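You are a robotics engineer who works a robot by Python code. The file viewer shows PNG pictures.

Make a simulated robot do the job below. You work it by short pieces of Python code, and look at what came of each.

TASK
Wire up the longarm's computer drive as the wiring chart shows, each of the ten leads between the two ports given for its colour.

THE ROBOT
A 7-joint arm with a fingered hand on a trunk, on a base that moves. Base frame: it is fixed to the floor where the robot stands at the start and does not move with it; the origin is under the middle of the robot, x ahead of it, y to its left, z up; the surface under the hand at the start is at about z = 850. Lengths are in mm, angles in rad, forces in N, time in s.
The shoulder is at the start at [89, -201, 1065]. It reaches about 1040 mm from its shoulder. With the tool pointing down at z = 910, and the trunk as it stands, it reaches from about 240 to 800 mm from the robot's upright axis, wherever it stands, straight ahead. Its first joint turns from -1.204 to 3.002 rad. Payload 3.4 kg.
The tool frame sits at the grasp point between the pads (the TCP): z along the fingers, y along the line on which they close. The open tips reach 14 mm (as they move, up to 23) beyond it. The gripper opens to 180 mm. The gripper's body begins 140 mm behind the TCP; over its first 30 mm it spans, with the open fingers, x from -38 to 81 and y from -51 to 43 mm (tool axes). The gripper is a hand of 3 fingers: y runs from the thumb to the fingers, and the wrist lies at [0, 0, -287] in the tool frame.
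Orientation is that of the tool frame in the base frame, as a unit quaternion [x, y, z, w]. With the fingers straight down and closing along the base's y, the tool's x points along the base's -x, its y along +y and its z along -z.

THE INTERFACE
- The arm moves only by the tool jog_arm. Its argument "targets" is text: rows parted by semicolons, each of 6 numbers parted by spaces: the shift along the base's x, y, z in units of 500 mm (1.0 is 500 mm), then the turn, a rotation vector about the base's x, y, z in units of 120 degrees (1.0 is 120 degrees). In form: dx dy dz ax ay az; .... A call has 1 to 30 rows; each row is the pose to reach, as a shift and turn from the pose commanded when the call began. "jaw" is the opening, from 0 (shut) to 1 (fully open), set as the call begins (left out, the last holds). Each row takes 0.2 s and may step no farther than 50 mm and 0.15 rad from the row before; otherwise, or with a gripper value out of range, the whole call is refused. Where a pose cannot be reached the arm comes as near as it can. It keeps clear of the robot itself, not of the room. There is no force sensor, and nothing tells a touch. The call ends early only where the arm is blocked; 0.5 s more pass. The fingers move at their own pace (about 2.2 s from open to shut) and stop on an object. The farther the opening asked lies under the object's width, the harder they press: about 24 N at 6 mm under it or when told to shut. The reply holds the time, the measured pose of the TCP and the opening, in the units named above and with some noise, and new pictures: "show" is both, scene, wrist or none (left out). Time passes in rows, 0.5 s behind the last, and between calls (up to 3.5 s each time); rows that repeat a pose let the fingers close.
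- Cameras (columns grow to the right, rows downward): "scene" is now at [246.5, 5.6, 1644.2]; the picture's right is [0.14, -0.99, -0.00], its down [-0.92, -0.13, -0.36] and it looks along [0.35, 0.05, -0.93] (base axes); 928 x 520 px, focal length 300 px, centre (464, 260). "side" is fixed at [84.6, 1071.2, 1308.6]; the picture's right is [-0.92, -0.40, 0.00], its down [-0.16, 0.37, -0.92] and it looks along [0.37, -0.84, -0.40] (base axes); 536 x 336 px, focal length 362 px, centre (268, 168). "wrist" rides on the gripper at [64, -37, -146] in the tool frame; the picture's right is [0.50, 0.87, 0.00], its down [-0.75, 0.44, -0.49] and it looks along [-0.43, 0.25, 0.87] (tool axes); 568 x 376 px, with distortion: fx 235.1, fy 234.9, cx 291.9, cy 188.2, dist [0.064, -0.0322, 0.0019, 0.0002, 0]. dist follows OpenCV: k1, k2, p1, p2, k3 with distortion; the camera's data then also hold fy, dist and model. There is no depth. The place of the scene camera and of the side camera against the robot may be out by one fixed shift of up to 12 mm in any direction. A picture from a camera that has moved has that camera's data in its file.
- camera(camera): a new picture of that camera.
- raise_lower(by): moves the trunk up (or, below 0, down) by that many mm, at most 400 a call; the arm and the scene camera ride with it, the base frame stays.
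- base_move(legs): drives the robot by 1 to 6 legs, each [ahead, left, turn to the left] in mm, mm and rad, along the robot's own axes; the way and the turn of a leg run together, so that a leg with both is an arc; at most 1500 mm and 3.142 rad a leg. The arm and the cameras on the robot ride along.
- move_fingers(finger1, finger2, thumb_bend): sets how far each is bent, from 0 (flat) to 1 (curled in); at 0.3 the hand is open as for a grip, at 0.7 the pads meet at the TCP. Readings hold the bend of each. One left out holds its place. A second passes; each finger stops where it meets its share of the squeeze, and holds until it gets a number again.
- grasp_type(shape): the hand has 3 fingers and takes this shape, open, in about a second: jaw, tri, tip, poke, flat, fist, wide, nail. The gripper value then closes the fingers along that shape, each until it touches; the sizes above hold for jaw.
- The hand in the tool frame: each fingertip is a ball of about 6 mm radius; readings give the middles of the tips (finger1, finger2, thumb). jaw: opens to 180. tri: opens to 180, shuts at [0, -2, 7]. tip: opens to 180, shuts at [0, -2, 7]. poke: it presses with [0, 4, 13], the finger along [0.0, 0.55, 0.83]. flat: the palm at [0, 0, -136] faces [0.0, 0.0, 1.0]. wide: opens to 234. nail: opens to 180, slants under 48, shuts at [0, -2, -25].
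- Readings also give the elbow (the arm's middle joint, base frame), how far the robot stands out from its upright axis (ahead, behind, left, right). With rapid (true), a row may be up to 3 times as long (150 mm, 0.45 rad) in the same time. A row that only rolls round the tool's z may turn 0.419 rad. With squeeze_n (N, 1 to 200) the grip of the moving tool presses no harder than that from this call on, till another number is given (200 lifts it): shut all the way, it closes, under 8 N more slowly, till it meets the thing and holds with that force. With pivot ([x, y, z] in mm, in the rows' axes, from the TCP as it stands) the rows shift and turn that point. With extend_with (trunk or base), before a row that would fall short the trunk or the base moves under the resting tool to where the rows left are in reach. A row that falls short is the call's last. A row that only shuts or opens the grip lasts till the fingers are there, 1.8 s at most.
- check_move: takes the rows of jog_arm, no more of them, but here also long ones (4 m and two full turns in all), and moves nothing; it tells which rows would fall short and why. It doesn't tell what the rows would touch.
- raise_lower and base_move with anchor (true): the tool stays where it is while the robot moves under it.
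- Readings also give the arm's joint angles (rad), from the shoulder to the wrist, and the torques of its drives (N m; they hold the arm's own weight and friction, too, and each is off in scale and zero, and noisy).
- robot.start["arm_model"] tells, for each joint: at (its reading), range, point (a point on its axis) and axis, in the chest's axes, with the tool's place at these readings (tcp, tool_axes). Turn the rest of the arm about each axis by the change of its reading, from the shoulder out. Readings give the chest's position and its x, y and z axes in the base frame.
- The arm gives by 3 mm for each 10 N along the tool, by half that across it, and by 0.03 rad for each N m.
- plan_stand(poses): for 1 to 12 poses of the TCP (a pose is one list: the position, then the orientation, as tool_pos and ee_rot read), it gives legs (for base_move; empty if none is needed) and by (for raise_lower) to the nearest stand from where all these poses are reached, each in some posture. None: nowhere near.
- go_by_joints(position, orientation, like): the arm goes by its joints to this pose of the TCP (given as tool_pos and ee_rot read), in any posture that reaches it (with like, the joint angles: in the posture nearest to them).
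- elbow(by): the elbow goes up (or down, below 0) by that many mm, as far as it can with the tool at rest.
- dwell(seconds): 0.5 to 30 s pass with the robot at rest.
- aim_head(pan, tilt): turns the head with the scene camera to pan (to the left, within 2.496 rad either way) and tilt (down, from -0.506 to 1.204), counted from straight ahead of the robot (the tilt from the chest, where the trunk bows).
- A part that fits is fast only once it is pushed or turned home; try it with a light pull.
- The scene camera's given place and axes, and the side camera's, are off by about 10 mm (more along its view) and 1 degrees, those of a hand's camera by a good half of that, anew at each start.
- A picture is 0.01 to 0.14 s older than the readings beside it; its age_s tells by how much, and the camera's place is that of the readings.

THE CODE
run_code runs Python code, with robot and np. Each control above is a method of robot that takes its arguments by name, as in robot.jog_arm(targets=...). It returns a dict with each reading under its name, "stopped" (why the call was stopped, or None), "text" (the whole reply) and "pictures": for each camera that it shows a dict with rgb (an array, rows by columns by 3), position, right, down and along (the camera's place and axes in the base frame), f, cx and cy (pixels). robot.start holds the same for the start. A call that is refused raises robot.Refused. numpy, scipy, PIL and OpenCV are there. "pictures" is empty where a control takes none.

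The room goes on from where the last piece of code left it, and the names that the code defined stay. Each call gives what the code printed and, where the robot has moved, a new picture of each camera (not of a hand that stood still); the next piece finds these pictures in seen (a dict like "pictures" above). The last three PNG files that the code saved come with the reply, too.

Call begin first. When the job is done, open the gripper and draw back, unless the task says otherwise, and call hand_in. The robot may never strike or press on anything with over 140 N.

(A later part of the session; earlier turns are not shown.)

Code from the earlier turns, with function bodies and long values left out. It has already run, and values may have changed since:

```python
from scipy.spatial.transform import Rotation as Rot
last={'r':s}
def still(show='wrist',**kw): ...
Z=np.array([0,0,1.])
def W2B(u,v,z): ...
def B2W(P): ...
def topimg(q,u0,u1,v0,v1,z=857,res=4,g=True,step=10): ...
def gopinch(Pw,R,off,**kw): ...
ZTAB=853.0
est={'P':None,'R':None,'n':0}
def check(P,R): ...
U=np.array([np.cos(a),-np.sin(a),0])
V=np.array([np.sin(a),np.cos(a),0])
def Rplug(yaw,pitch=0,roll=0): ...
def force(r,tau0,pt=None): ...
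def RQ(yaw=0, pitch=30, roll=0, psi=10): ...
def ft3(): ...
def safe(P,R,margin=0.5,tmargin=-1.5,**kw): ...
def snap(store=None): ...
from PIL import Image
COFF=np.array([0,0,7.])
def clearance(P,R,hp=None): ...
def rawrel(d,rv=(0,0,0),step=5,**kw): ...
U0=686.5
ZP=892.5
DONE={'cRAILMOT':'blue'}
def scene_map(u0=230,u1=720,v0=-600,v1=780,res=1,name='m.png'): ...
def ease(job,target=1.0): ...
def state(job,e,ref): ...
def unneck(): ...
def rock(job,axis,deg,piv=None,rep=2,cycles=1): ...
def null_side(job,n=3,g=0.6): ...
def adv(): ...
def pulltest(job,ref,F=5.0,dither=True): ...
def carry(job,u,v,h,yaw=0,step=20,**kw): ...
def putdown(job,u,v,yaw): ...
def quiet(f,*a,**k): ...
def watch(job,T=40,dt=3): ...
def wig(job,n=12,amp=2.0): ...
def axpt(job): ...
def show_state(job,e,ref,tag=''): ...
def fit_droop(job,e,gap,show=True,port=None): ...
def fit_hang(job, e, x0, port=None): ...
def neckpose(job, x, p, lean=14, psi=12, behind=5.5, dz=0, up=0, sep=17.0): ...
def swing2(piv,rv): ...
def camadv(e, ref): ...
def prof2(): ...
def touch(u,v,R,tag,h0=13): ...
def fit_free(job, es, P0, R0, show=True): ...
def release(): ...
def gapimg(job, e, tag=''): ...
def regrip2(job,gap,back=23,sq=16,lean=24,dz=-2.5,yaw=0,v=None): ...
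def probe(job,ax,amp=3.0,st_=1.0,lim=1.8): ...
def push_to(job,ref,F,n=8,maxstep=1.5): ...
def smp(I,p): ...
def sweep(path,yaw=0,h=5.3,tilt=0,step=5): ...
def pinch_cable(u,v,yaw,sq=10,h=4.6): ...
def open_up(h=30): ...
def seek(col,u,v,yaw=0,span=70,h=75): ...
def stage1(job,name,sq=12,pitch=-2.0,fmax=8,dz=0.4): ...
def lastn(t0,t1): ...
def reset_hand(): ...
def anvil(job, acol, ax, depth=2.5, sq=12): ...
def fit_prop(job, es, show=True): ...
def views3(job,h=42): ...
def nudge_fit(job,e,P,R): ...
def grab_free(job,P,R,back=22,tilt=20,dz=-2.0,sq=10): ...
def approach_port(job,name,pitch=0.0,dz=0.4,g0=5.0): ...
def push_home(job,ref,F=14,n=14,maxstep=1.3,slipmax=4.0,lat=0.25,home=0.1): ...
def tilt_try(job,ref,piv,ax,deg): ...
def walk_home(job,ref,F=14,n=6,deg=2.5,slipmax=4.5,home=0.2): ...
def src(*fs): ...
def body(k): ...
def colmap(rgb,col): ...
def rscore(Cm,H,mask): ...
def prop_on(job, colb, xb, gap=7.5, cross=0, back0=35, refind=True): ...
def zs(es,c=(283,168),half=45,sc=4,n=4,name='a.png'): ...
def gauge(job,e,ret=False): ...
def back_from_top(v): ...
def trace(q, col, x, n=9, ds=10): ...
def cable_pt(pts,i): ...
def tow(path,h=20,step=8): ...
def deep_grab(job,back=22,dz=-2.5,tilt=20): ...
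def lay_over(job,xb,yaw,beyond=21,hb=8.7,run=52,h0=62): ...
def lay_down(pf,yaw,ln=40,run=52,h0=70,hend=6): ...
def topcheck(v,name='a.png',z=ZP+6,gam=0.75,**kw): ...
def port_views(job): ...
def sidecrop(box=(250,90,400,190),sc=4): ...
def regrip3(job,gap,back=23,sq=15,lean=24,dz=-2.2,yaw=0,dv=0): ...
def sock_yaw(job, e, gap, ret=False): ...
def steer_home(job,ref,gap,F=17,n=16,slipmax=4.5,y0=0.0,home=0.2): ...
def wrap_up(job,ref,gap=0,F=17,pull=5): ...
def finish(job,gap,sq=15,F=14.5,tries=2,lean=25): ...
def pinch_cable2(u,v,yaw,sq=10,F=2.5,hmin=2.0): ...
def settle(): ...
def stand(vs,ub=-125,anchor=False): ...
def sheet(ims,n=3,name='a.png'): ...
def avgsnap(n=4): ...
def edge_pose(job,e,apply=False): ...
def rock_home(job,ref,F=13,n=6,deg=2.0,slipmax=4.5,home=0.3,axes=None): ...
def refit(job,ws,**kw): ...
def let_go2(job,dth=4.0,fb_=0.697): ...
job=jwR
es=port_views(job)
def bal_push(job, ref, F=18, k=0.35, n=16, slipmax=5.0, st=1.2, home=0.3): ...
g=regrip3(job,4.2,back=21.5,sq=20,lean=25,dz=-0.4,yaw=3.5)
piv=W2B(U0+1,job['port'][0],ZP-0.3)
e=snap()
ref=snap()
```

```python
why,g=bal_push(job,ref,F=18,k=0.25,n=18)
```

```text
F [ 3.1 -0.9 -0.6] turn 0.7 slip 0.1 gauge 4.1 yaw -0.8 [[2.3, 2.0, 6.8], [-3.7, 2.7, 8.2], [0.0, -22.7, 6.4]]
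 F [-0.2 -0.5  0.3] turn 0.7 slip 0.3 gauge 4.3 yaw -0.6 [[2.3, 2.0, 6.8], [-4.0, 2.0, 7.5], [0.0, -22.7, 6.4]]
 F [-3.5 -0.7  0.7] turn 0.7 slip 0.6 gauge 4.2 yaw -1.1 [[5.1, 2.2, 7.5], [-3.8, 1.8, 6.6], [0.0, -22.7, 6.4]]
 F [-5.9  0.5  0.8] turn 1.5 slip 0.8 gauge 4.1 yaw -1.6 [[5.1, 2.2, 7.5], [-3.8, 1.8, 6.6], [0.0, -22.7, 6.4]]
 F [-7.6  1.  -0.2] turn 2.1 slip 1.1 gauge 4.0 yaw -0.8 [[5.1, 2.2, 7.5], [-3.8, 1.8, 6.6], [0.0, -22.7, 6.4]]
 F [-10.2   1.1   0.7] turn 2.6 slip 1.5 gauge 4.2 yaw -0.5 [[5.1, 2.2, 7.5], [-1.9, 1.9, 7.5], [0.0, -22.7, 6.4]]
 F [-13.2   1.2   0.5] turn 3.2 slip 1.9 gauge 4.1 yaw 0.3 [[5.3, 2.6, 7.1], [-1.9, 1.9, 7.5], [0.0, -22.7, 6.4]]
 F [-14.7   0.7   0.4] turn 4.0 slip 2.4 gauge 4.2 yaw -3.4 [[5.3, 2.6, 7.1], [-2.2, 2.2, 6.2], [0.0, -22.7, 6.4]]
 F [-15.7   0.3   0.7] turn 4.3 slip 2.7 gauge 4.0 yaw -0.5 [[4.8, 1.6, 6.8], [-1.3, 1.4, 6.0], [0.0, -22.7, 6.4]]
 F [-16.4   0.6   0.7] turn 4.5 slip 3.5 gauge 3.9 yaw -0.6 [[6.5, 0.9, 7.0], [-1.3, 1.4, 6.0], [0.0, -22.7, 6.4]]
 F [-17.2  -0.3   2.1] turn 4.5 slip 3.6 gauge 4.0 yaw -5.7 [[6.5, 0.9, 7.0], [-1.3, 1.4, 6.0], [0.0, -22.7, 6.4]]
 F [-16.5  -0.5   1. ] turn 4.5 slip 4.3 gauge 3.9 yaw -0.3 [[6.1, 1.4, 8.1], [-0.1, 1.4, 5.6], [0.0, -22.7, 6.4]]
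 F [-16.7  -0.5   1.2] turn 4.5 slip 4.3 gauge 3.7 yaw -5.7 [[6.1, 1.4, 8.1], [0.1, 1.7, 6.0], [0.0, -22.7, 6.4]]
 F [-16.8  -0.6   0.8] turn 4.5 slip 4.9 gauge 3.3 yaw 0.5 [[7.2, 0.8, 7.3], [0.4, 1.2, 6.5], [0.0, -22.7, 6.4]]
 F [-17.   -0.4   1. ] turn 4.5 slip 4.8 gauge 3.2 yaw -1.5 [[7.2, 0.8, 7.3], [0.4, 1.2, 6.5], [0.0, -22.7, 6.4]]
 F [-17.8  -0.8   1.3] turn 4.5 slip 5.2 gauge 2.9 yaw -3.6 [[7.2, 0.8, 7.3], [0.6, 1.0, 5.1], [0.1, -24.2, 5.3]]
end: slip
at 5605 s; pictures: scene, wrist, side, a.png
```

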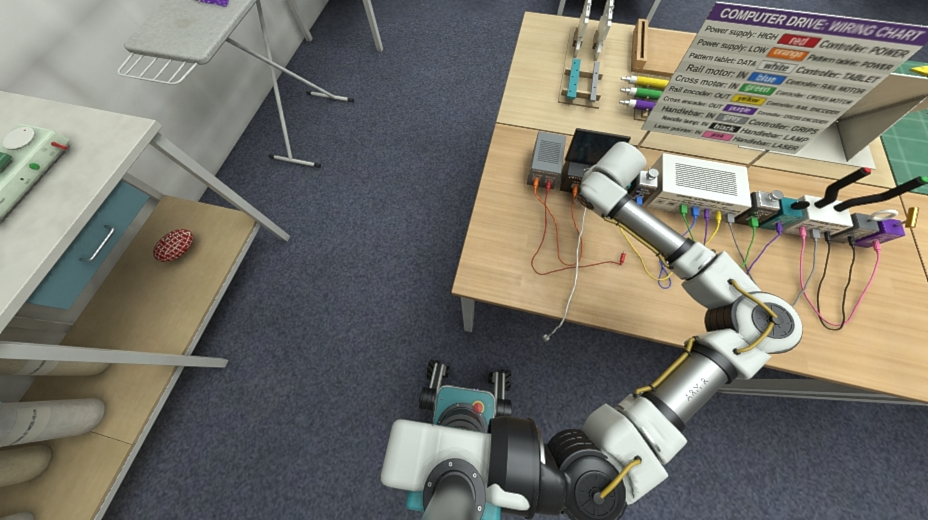

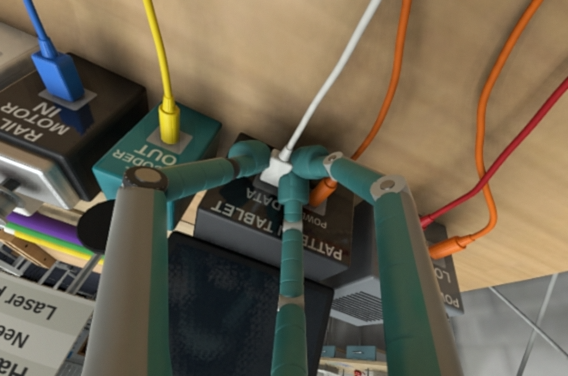

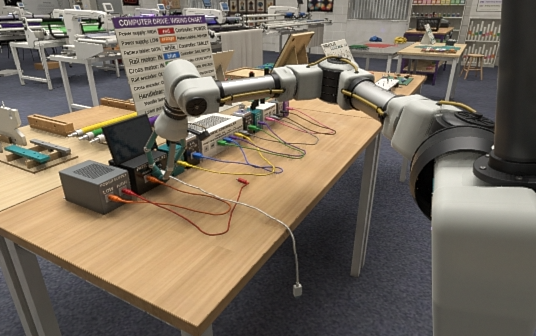

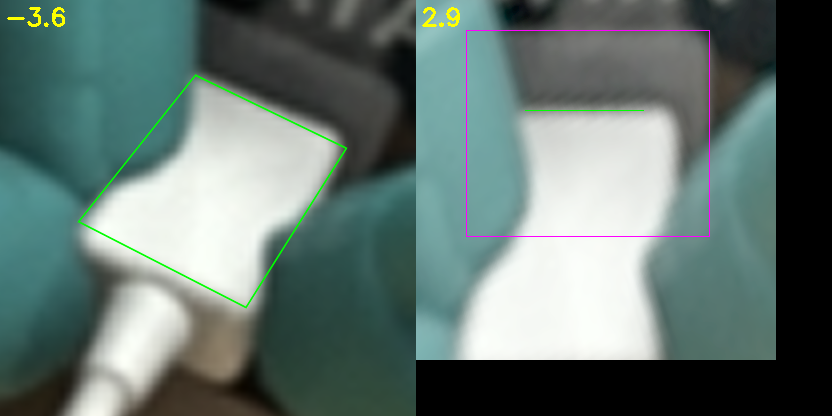

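```python
piv=W2B(U0,job['port'][0],ZP-0.3)
for ax,dg in((U,2.5),(V,2.0),(Z,2.0),(U,2.5)):
    e=rock(job,ax,dg,piv);f,sl,dp=state(job,e,ref);g=gauge(job,e);print(np.round(f,1),'slip %.1f depth %.1f gauge %.1f'%(sl,dp,g),ft3())
    if g<1.2 or sl>6.8: break
sheet([sock_yaw(job,e,np.clip(g,0,5),True)[1],gauge(job,e,True)[1]],3)
```

```text
[-16.4  -1.5   0.5] slip 5.6 depth 6.6 gauge 2.4 [[7.7, 0.0, 8.7], [1.7, 1.5, 4.8], [0.1, -24.2, 5.3]]
[-15.7  -0.5   0.6] slip 5.8 depth 6.7 gauge 2.2 [[7.7, 0.0, 8.7], [1.7, 1.5, 4.8], [0.1, -24.2, 5.3]]
[-12.4  -0.8   1.9] slip 5.8 depth 7.8 gauge 2.2 [[7.7, 0.0, 8.7], [1.7, 1.5, 4.8], [0.1, -24.2, 5.3]]
[-14.4  -1.2   0.3] slip 6.0 depth 7.0 gauge 1.9 [[7.7, 0.0, 8.7], [3.0, 1.2, 5.1], [0.1, -24.2, 5.3]]
at 5613 s; pictures: scene, wrist, side, a.png
```

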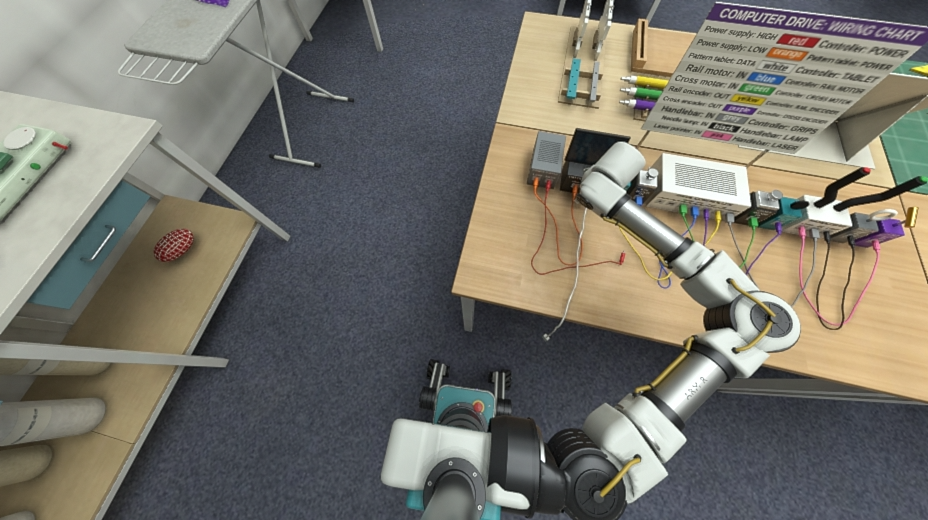

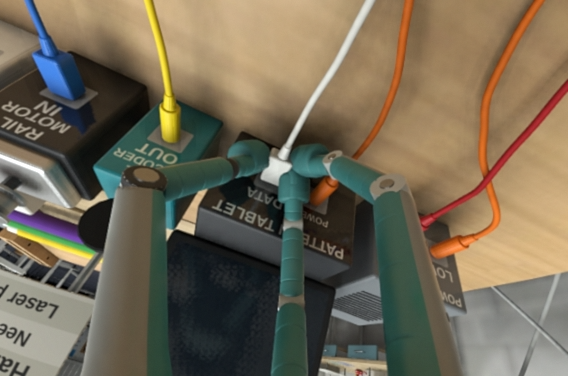

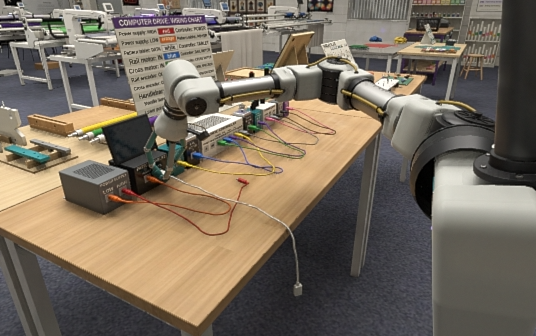

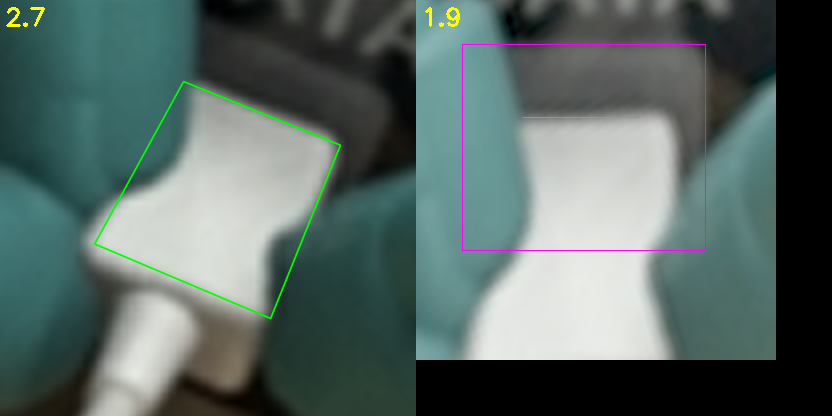

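```python
c=est['P']+est['R'].apply([0,-10.5,7]);swing2(c,-Z*np.radians(1.5));print(null_side(job))
why,g=rock_home(job,ref,F=16.5,n=4,deg=2.3,slipmax=7.2,home=0.3,axes=[U,V])
```

```text
[-14.4   0.8  -0.5]
push [-16.5   0.9  -0.3] slip 6.3 depth 6.7 gauge 1.9 | rock [-15.6   0.9  -0.8] slip 6.3 depth 7.0 gauge 1.6 yaw 3.1 [0.9, -25.0, 5.5]
push [-15.8   1.1  -0.6] slip 6.3 depth 7.3 gauge 1.7 | rock [-13.2  -0.8   0.5] slip 8.1 depth 6.3 gauge 1.7 yaw 6.4 [0.1, -24.3, 6.3]
end: slip
at 5625 s; pictures: scene, wrist, side, a.png
```

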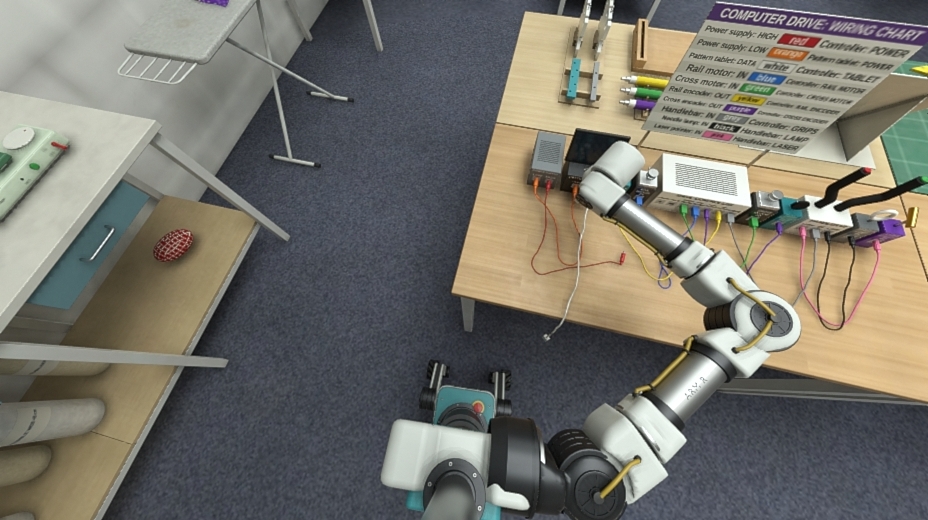

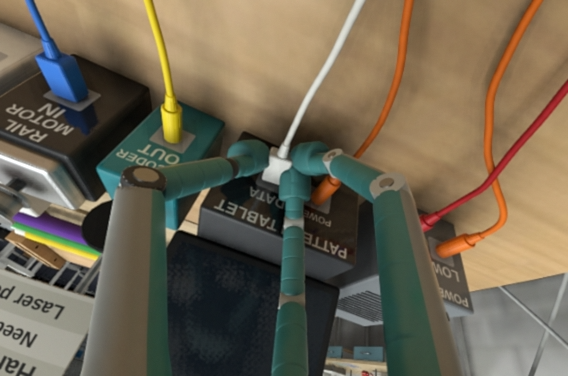

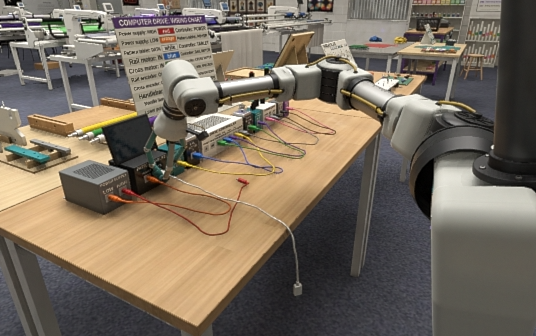

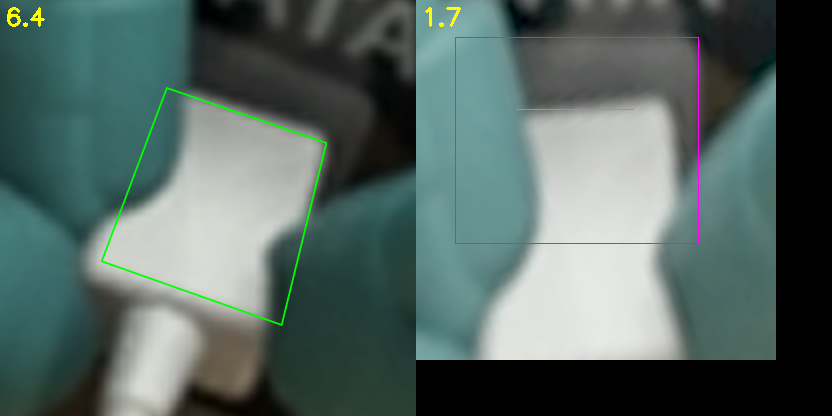

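```python
print(ease(job,0.3));let_go2(job);im=topcheck(423,z=ZP+3,w=45,res=12)
```

```text
[-0.74 -1.53 -1.22]
at 5641 s; pictures: scene, wrist, side, a.png
```

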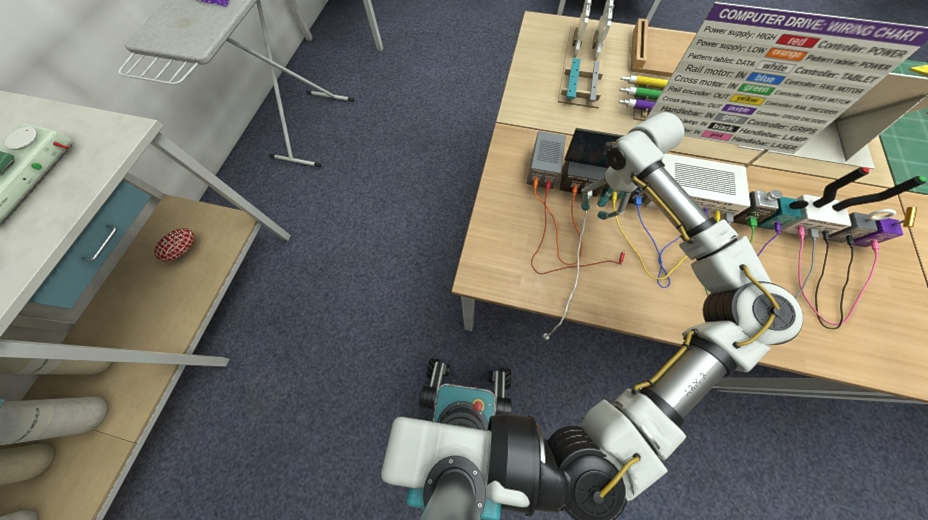

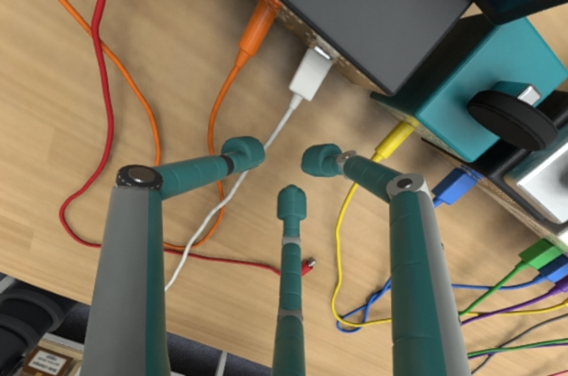

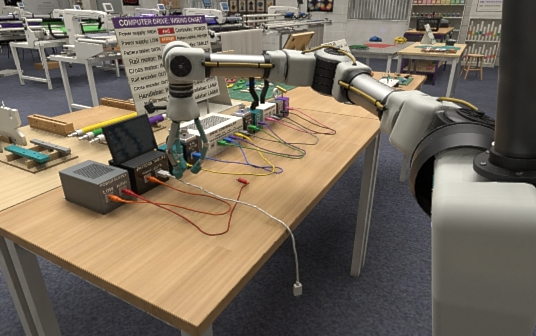

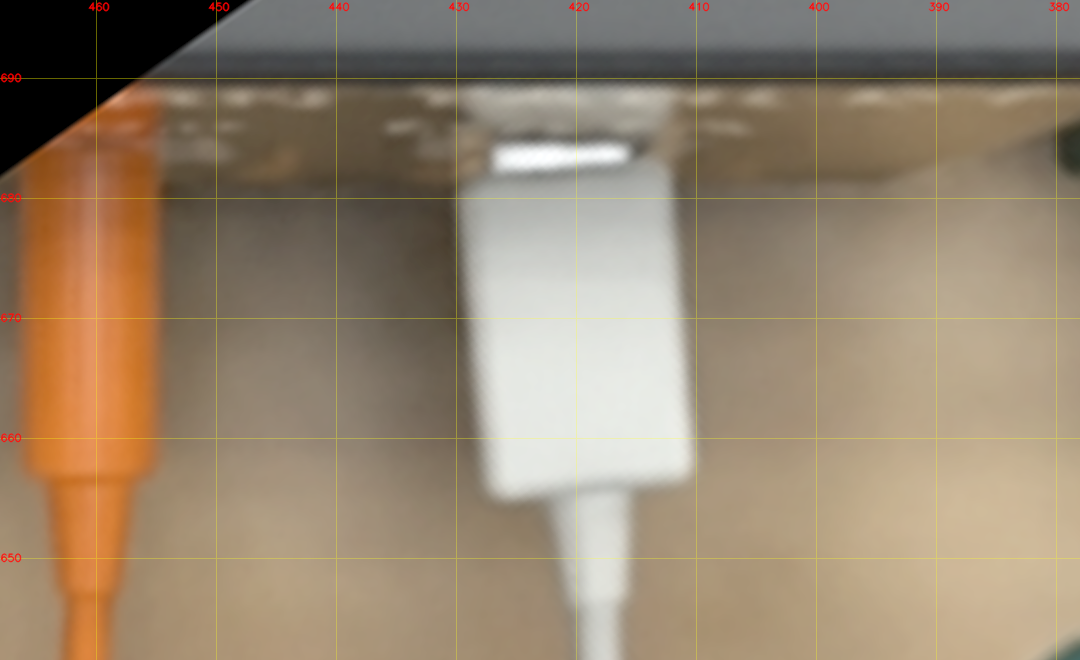

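```python
def restraight(job,gap,yaw,over=0.7,sq=20,back=22,lean=26):
    g=regrip3(job,gap,back=back,sq=sq,lean=lean,dz=-0.4,yaw=yaw);print(null_side(job))
    piv=W2B(U0+2.5,job['port'][0],ZP-0.3);swing2(piv,Z*np.radians(-yaw-over));print(null_side(job));ref=snap();job['ref']=ref;job['turn']=0
    print('yaw %.1f gauge %.1f'%(sock_yaw(job,ref,gap),gauge(job,ref)));sheet([sock_yaw(job,x,gap,True)[1] for x in (g[1],g[2],ref)]+[gauge(job,ref,True)[1]],4,'b.png');return ref
ref=restraight(job,1.8,5.0,over=1.2)
why,g=bal_push(job,ref,F=16,k=0.3,n=14,slipmax=4.0)
```

```text
plate [ 0.1 -0.2] [ 0.2 -0.5]
4 N [[4.5, 1.9, 8.2], [-5.1, 2.0, 8.8], [0.3, -25.4, 6.5]] [ 0.7 -0.1 -0.7]
10 N [[4.1, 2.1, 6.6], [-4.4, 2.4, 6.7], [0.5, -23.9, 6.6]] [ 1.2 -0.4 -1.2]
20 N [[3.6, 2.0, 6.0], [-4.4, 2.4, 6.7], [0.5, -23.2, 7.0]] [ 1.2 -0.6 -1.1]
[ 0.5 -0.2  0.3]
[ 3.9  0.3 -0.5]
yaw -0.9 gauge 1.9
 F [-0.   0.2 -1. ] turn 0.8 slip 0.3 gauge 1.8 yaw -1.3 [[3.6, 2.0, 6.0], [-4.4, 2.4, 6.7], [0.5, -23.2, 7.0]]
 F [-2.1  0.1  0.3] turn 0.8 slip 0.4 gauge 1.8 yaw -1.2 [[3.6, 2.0, 6.0], [-4.4, 2.4, 6.7], [0.5, -23.2, 7.0]]
 F [-5.3  0.4  0.7] turn 1.4 slip 0.7 gauge 1.7 yaw -1.7 [[3.6, 2.0, 6.0], [-2.8, 1.3, 6.3], [0.5, -23.2, 7.0]]
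 F [-8.2  1.5  0.5] turn 2.4 slip 1.1 gauge 1.6 yaw -1.8 [[4.2, 2.2, 6.9], [-2.8, 1.3, 6.3], [0.5, -23.2, 7.0]]
 F [-10.2   1.4   0.2] turn 3.2 slip 1.5 gauge 1.5 yaw -2.6 [[4.2, 2.2, 6.9], [-2.8, 1.3, 6.3], [0.5, -23.2, 7.0]]
 F [-12.4   1.2   0.6] turn 3.8 slip 1.8 gauge 1.1 yaw -2.0 [[4.2, 2.2, 6.9], [-2.2, 2.1, 7.1], [0.5, -23.2, 7.0]]
 F [-15.    0.9   2. ] turn 4.5 slip 2.0 gauge 1.1 yaw -2.2 [[5.3, 1.0, 7.4], [-2.2, 2.1, 7.1], [0.5, -23.2, 7.0]]
 F [-14.3   0.8   1.8] turn 4.8 slip 2.1 gauge 1.1 yaw -2.4 [[5.3, 1.0, 7.4], [-2.2, 2.1, 7.1], [0.5, -23.2, 7.0]]
 F [-18.4   0.7   1.9] turn 4.8 slip 2.4 gauge 0.7 yaw -1.8 [[5.3, 1.0, 7.4], [-0.8, 0.8, 6.9], [0.5, -23.2, 7.0]]
end: force
at 5668 s; pictures: scene, wrist, side, b.png, a.png
```

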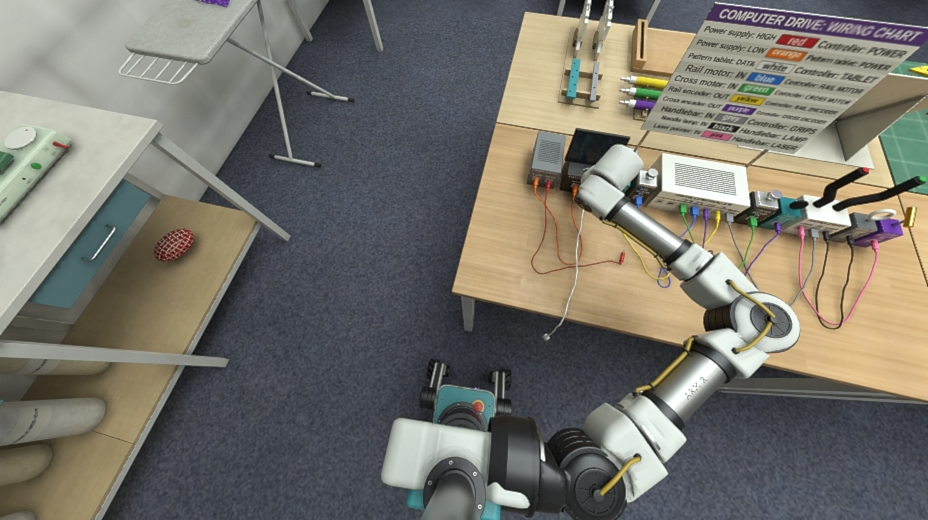

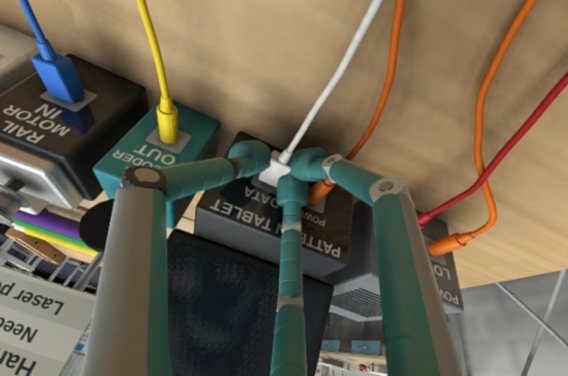

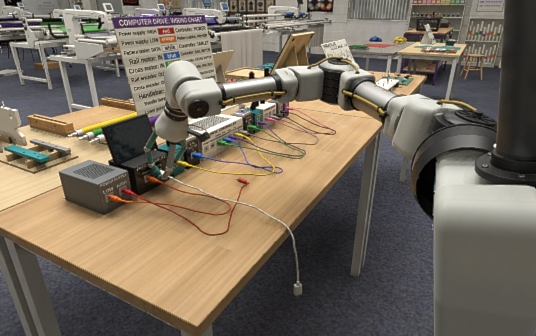

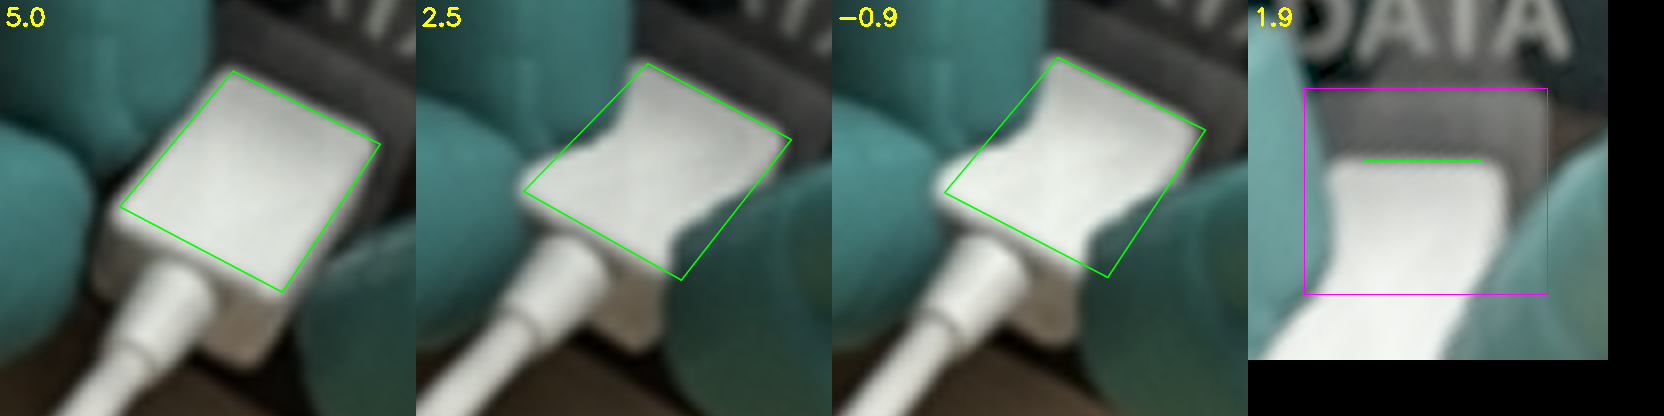

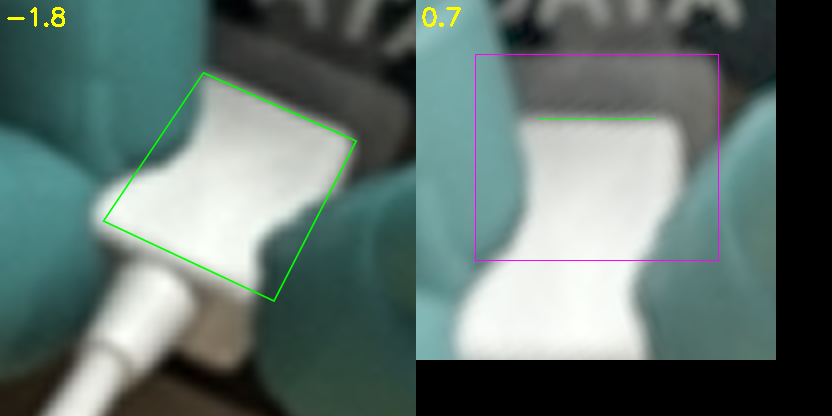

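```python
why,g=rock_home(job,ref,F=17,n=4,deg=2.0,slipmax=4.5,home=0.0,axes=[Z,U,V])
```

```text
push [-17.5   1.2   1.9] slip 2.4 depth 7.6 gauge 0.6 | rock [-16.6   1.    1.9] slip 2.8 depth 7.5 gauge 0.7 yaw -0.2 [-0.8, -23.9, 6.5]
push [-16.6   1.    1.9] slip 2.8 depth 7.5 gauge 0.7 | rock [-15.3   1.3   0.6] slip 2.5 depth 8.2 gauge 0.5 yaw 0.6 [-0.8, -23.9, 6.5]
push [-18.1   2.3   0.8] slip 2.4 depth 8.7 gauge 0.3 | rock [-13.9  -0.6   1.7] slip 3.8 depth 8.7 gauge 0.3 yaw 2.6 [-0.1, -24.2, 5.9]
push [-17.1   0.    1.5] slip 4.0 depth 8.7 gauge 0.5 | rock [-15.8  -0.6   1.4] slip 4.5 depth 8.7 gauge 0.4 yaw 3.0 [0.2, -25.3, 5.7]
end: steps
at 5681 s; pictures: scene, wrist, side, a.png
```

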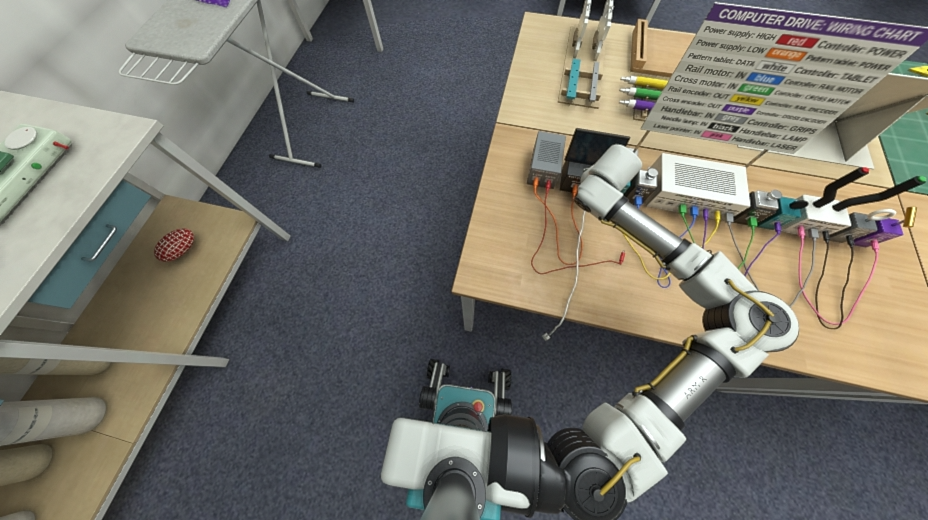

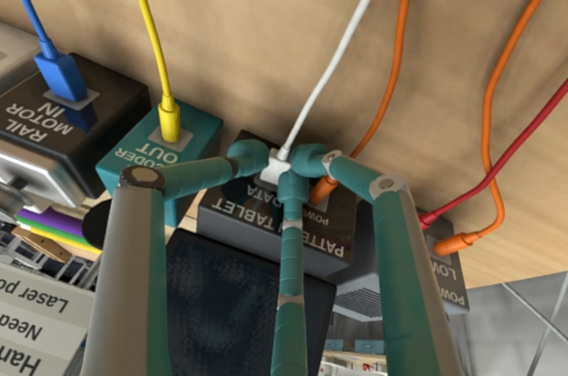

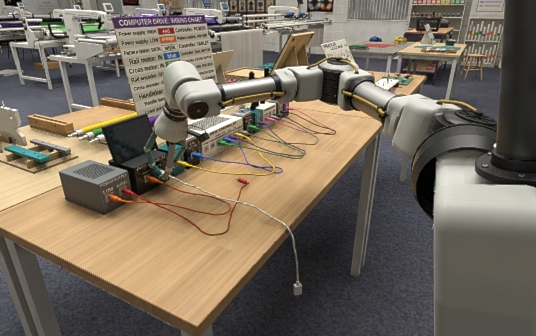

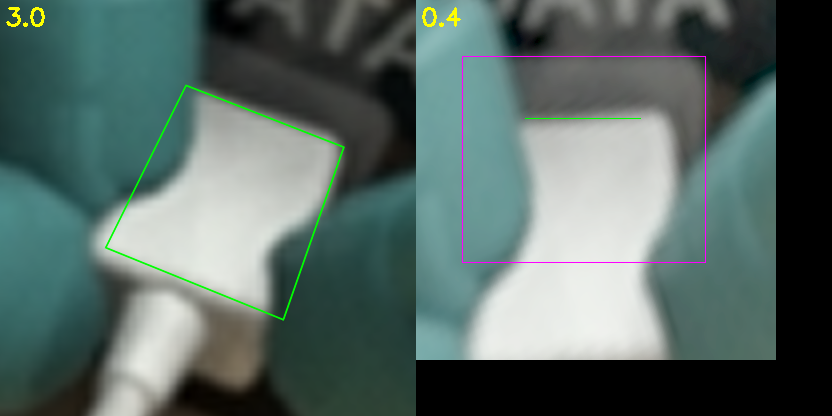

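```python
print(ease(job,0)); print(null_side(job)); e=pulltest(job,ref,5,dither=False); print('gauge',gauge(job,snap()))
# re-push lightly after the pull test
for i in range(4):
    f=force(last['r'],job['tau0'])
    if -f[0]>9: break
    rawrel(U*np.clip(0.42*(10+f[0]),0,1.2));still('none')
print(force(last['r'],job['tau0']),'gauge',gauge(job,snap()))
let_go2(job); DONE['tabDATA']='white'; im=topcheck(423,z=ZP+3,w=45,res=12)
```

```text
[ 2.95 -2.25 -0.36]
[ 2.  -0.8  0. ]
pull (N, moved mm): [(4.5, 0.2)]
gauge 0.7
[-11.15   0.01   1.9 ] gauge 0.5
at 5705 s; pictures: scene, wrist, side, a.png
```

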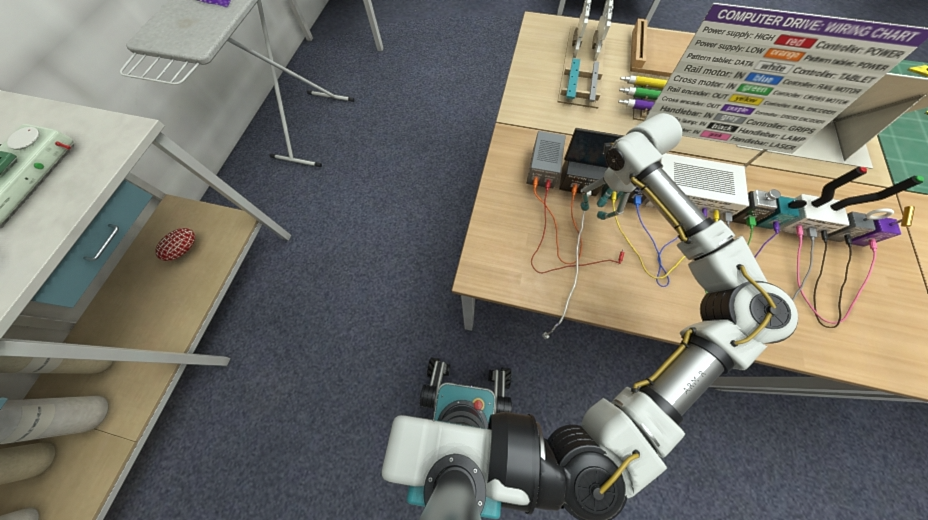

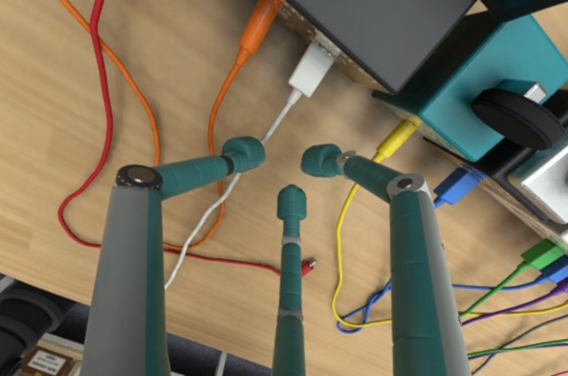

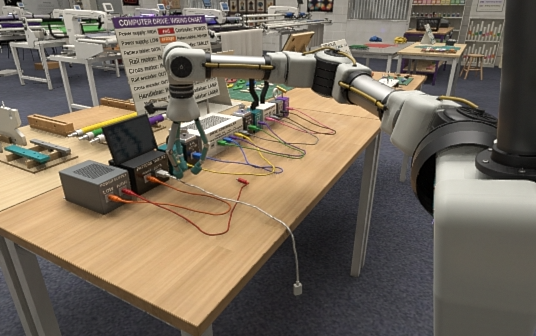

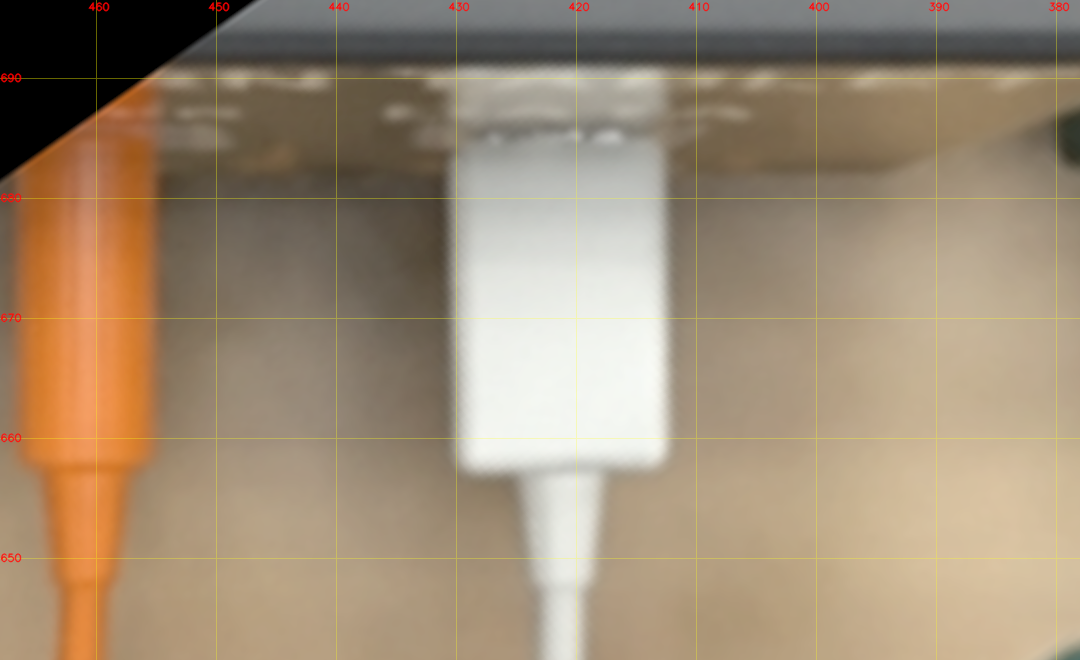

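```python
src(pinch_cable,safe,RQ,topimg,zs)
back_from_top(423); gopinch(W2B(430,150,1020),RQ(0,8,0,0),COFF,step=30)
scene_map(150,720,50,760,res=1.5)
```

```text
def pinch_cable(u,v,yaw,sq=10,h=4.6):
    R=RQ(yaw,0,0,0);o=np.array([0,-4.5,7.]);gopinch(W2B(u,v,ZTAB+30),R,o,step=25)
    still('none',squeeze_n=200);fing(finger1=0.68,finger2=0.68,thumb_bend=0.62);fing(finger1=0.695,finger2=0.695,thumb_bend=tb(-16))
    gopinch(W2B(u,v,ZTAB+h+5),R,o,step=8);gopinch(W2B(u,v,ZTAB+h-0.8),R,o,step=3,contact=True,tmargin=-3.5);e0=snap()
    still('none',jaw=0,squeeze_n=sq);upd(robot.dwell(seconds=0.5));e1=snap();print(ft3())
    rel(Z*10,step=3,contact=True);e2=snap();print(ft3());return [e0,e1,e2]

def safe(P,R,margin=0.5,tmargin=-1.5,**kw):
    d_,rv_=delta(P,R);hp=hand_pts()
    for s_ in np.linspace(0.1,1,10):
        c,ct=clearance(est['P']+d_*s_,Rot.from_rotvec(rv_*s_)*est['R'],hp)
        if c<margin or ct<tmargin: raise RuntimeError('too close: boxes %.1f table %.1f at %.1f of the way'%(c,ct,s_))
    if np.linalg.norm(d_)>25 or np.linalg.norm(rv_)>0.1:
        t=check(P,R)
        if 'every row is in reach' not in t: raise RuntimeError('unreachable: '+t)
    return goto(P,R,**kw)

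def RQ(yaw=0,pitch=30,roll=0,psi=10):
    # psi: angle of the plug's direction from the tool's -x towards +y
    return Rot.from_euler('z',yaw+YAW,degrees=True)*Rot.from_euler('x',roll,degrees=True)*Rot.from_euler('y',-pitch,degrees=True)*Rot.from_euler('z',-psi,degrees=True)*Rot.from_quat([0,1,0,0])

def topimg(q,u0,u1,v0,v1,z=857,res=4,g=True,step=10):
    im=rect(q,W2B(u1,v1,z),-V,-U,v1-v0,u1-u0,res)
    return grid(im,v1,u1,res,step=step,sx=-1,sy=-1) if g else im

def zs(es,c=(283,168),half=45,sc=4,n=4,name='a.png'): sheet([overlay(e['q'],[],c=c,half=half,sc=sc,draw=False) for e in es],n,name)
at 5714 s; pictures: scene, wrist, side, m.png
```

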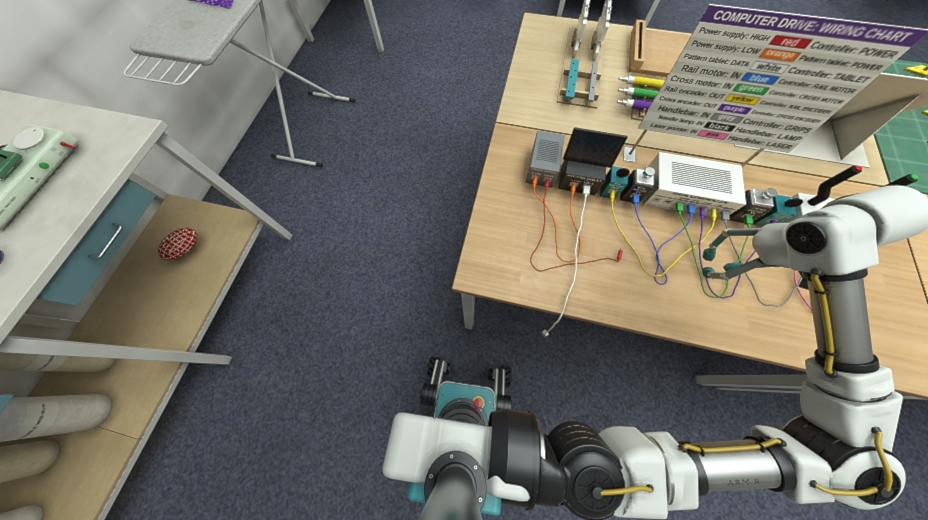

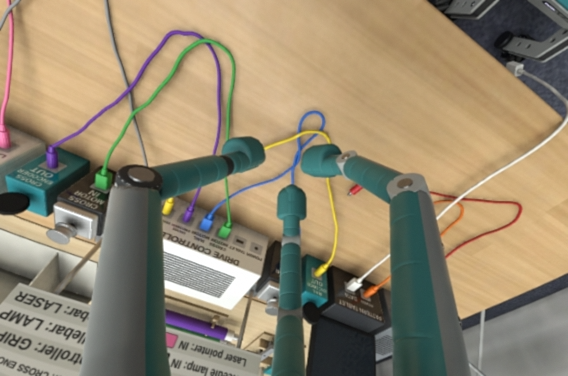

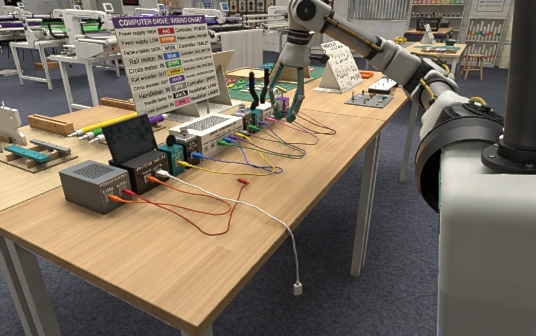

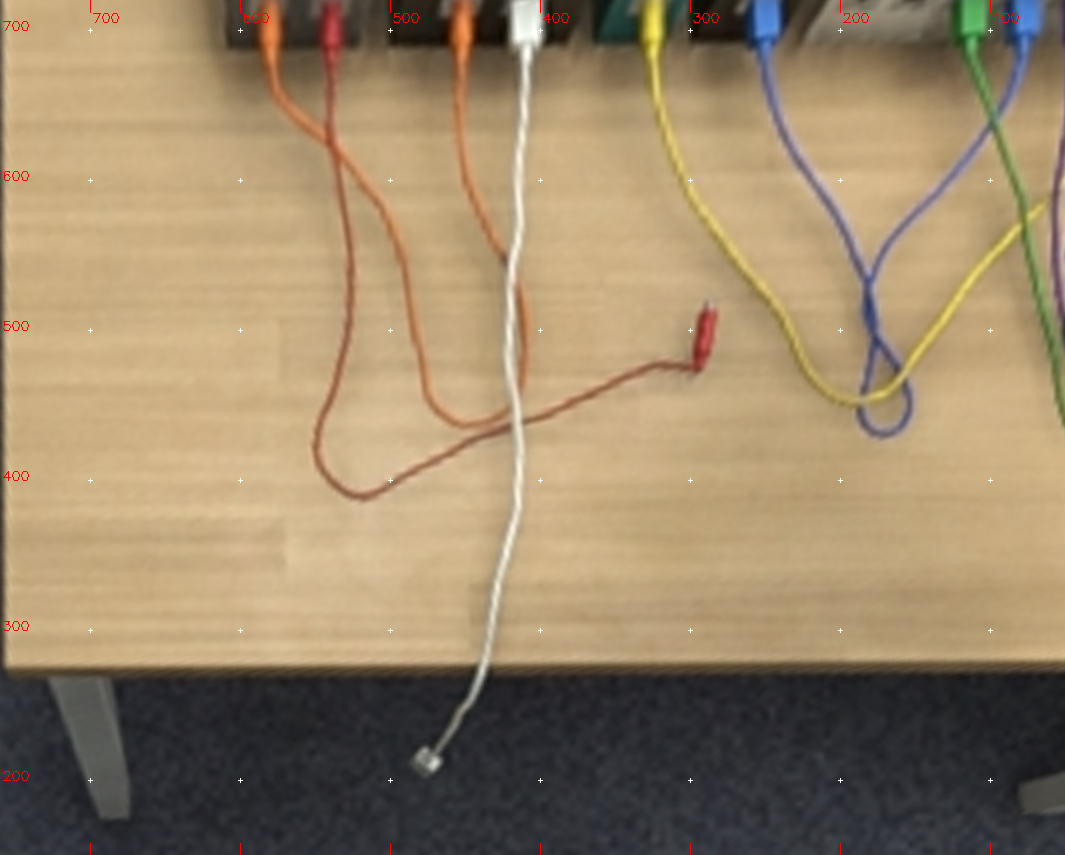

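```python
def ray(p,x,y): 
    d=np.array(p['along'])+np.array(p['right'])*(x-p['cx'])/p['f']+np.array(p['down'])*(y-p['cy'])/p['f'];return np.array(p['position']),d/np.linalg.norm(d)
def tri2(rs):
    A=sum(np.eye(3)-np.outer(d,d) for o,d in rs);b=sum((np.eye(3)-np.outer(d,d))@o for o,d in rs);return np.linalg.solve(A,b)
print('hanging plug',np.round(B2W(tri2([ray(seen['scene'],545,333),ray(seen['side'],297.5,288)]))))
print('white in port',np.round(B2W(tri2([ray(seen['scene'],586,190),ray(seen['side'],163,174)]))))
gopinch(W2B(470,330,1000),RQ(0,0,0,0),COFF,step=30)
stand(300,ub=-170)
print(check(W2B(305,432,ZTAB+5),RQ(0,0,0,0)));print(check(W2B(400,300,ZTAB+230),RQ(-30,0,0,0)))
```

```text
hanging plug [248. 440. 690.]
white in port [679. 419. 890.]
base at [-119.1, 515.7, 0.001] tool [ 426.  186. 1006.]
every row is in reach
fingertips at the last pose, as now bent (base frame): [[333.0, 410.0, 850.0], [359.0, 408.0, 849.0], [342.0, 372.0, 850.0]]
every row is in reach
fingertips at the last pose, as now bent (base frame): [[420.0, 274.0, 1075.0], [442.0, 260.0, 1074.0], [410.0, 237.0, 1075.0]]
at 5726 s; pictures: scene, wrist, side
```

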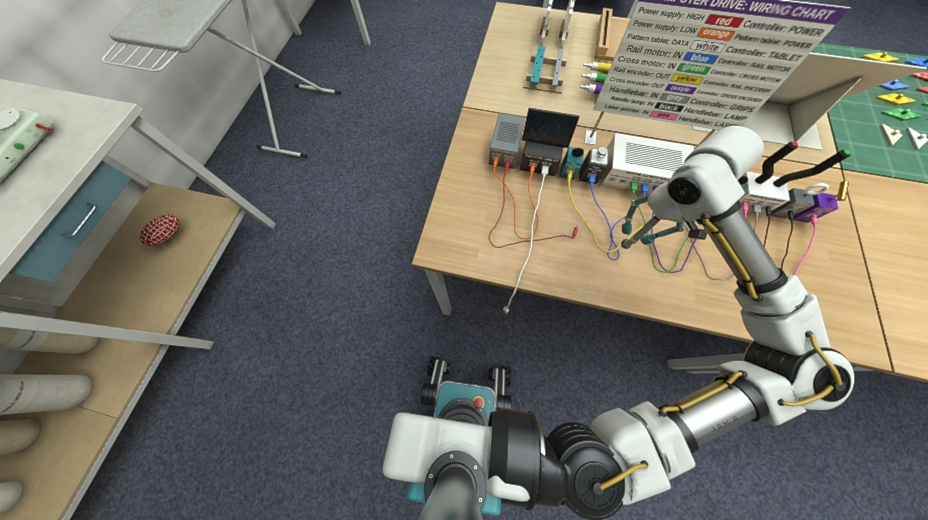

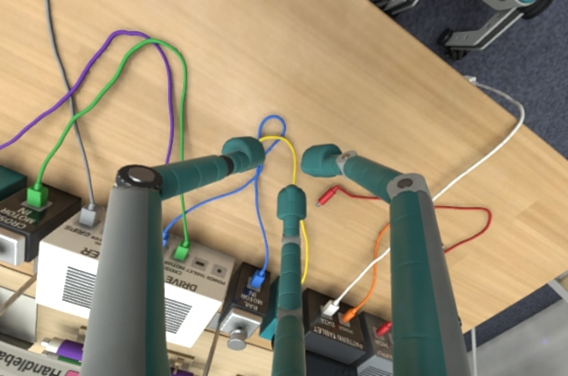

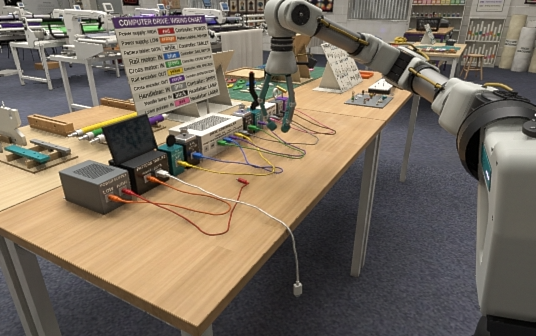

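```python
gopinch(W2B(305,432,ZTAB+45),RQ(0,0,0,0),np.array([0,-4.5,7.]),step=30);e=snap()
Image.fromarray(topimg(e['q'],240,380,370,500,z=ZTAB+2,res=6)).save('a.png')
```

```text
at 5729 s; pictures: scene, wrist, side, a.png
```

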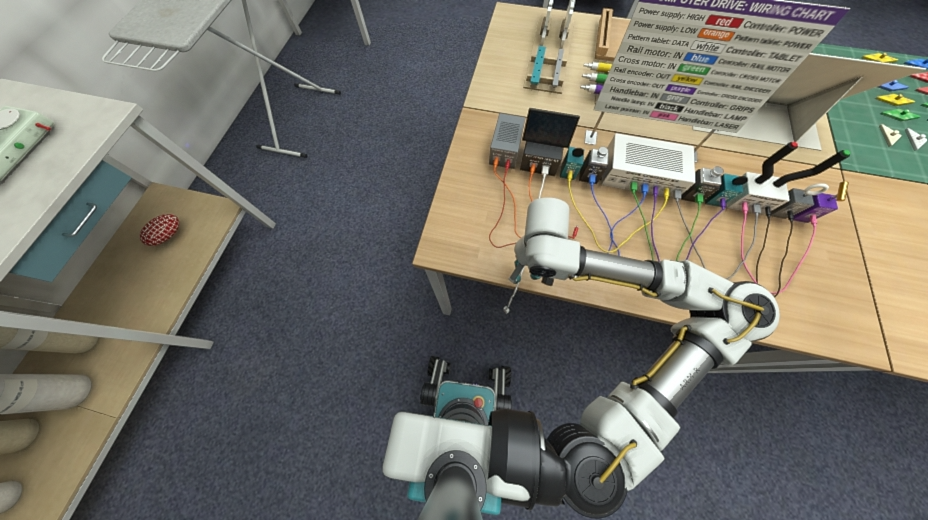

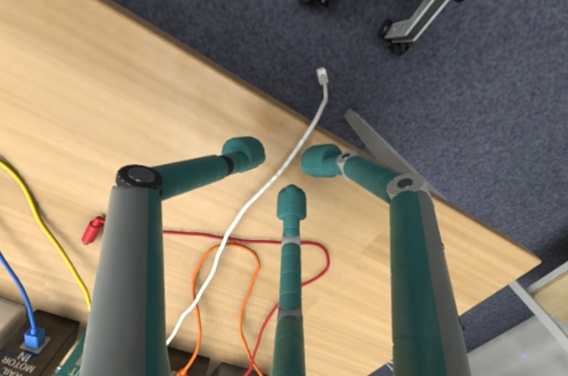

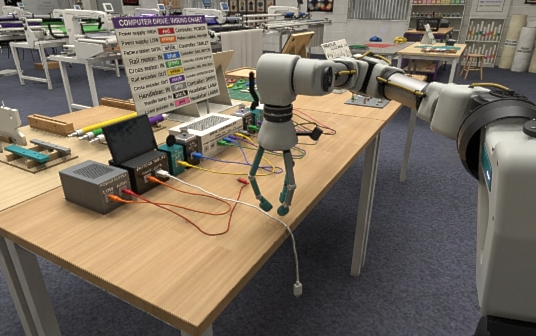

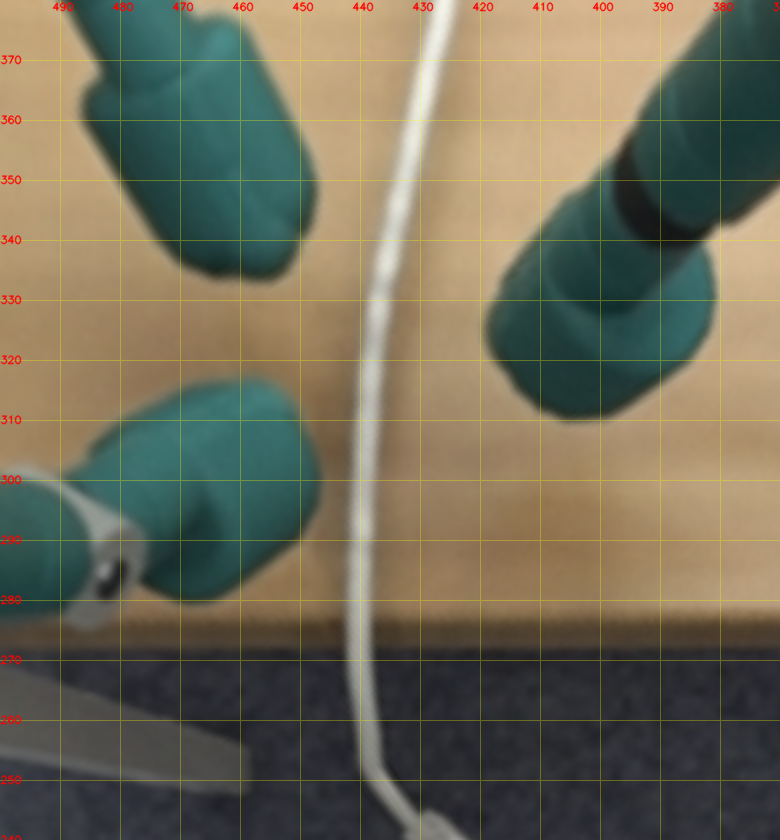

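```python
es=pinch_cable(296,438.8,-2,sq=12);zs(es,half=45,sc=4,n=3)
```

```text
[[2.8, 2.3, 8.9], [-1.4, 2.0, 7.5], [-0.1, -5.9, 6.8]]
[[2.8, 2.3, 8.9], [-1.4, 2.0, 7.5], [-0.1, -5.9, 6.8]]
at 5738 s; pictures: scene, wrist, side, a.png
```

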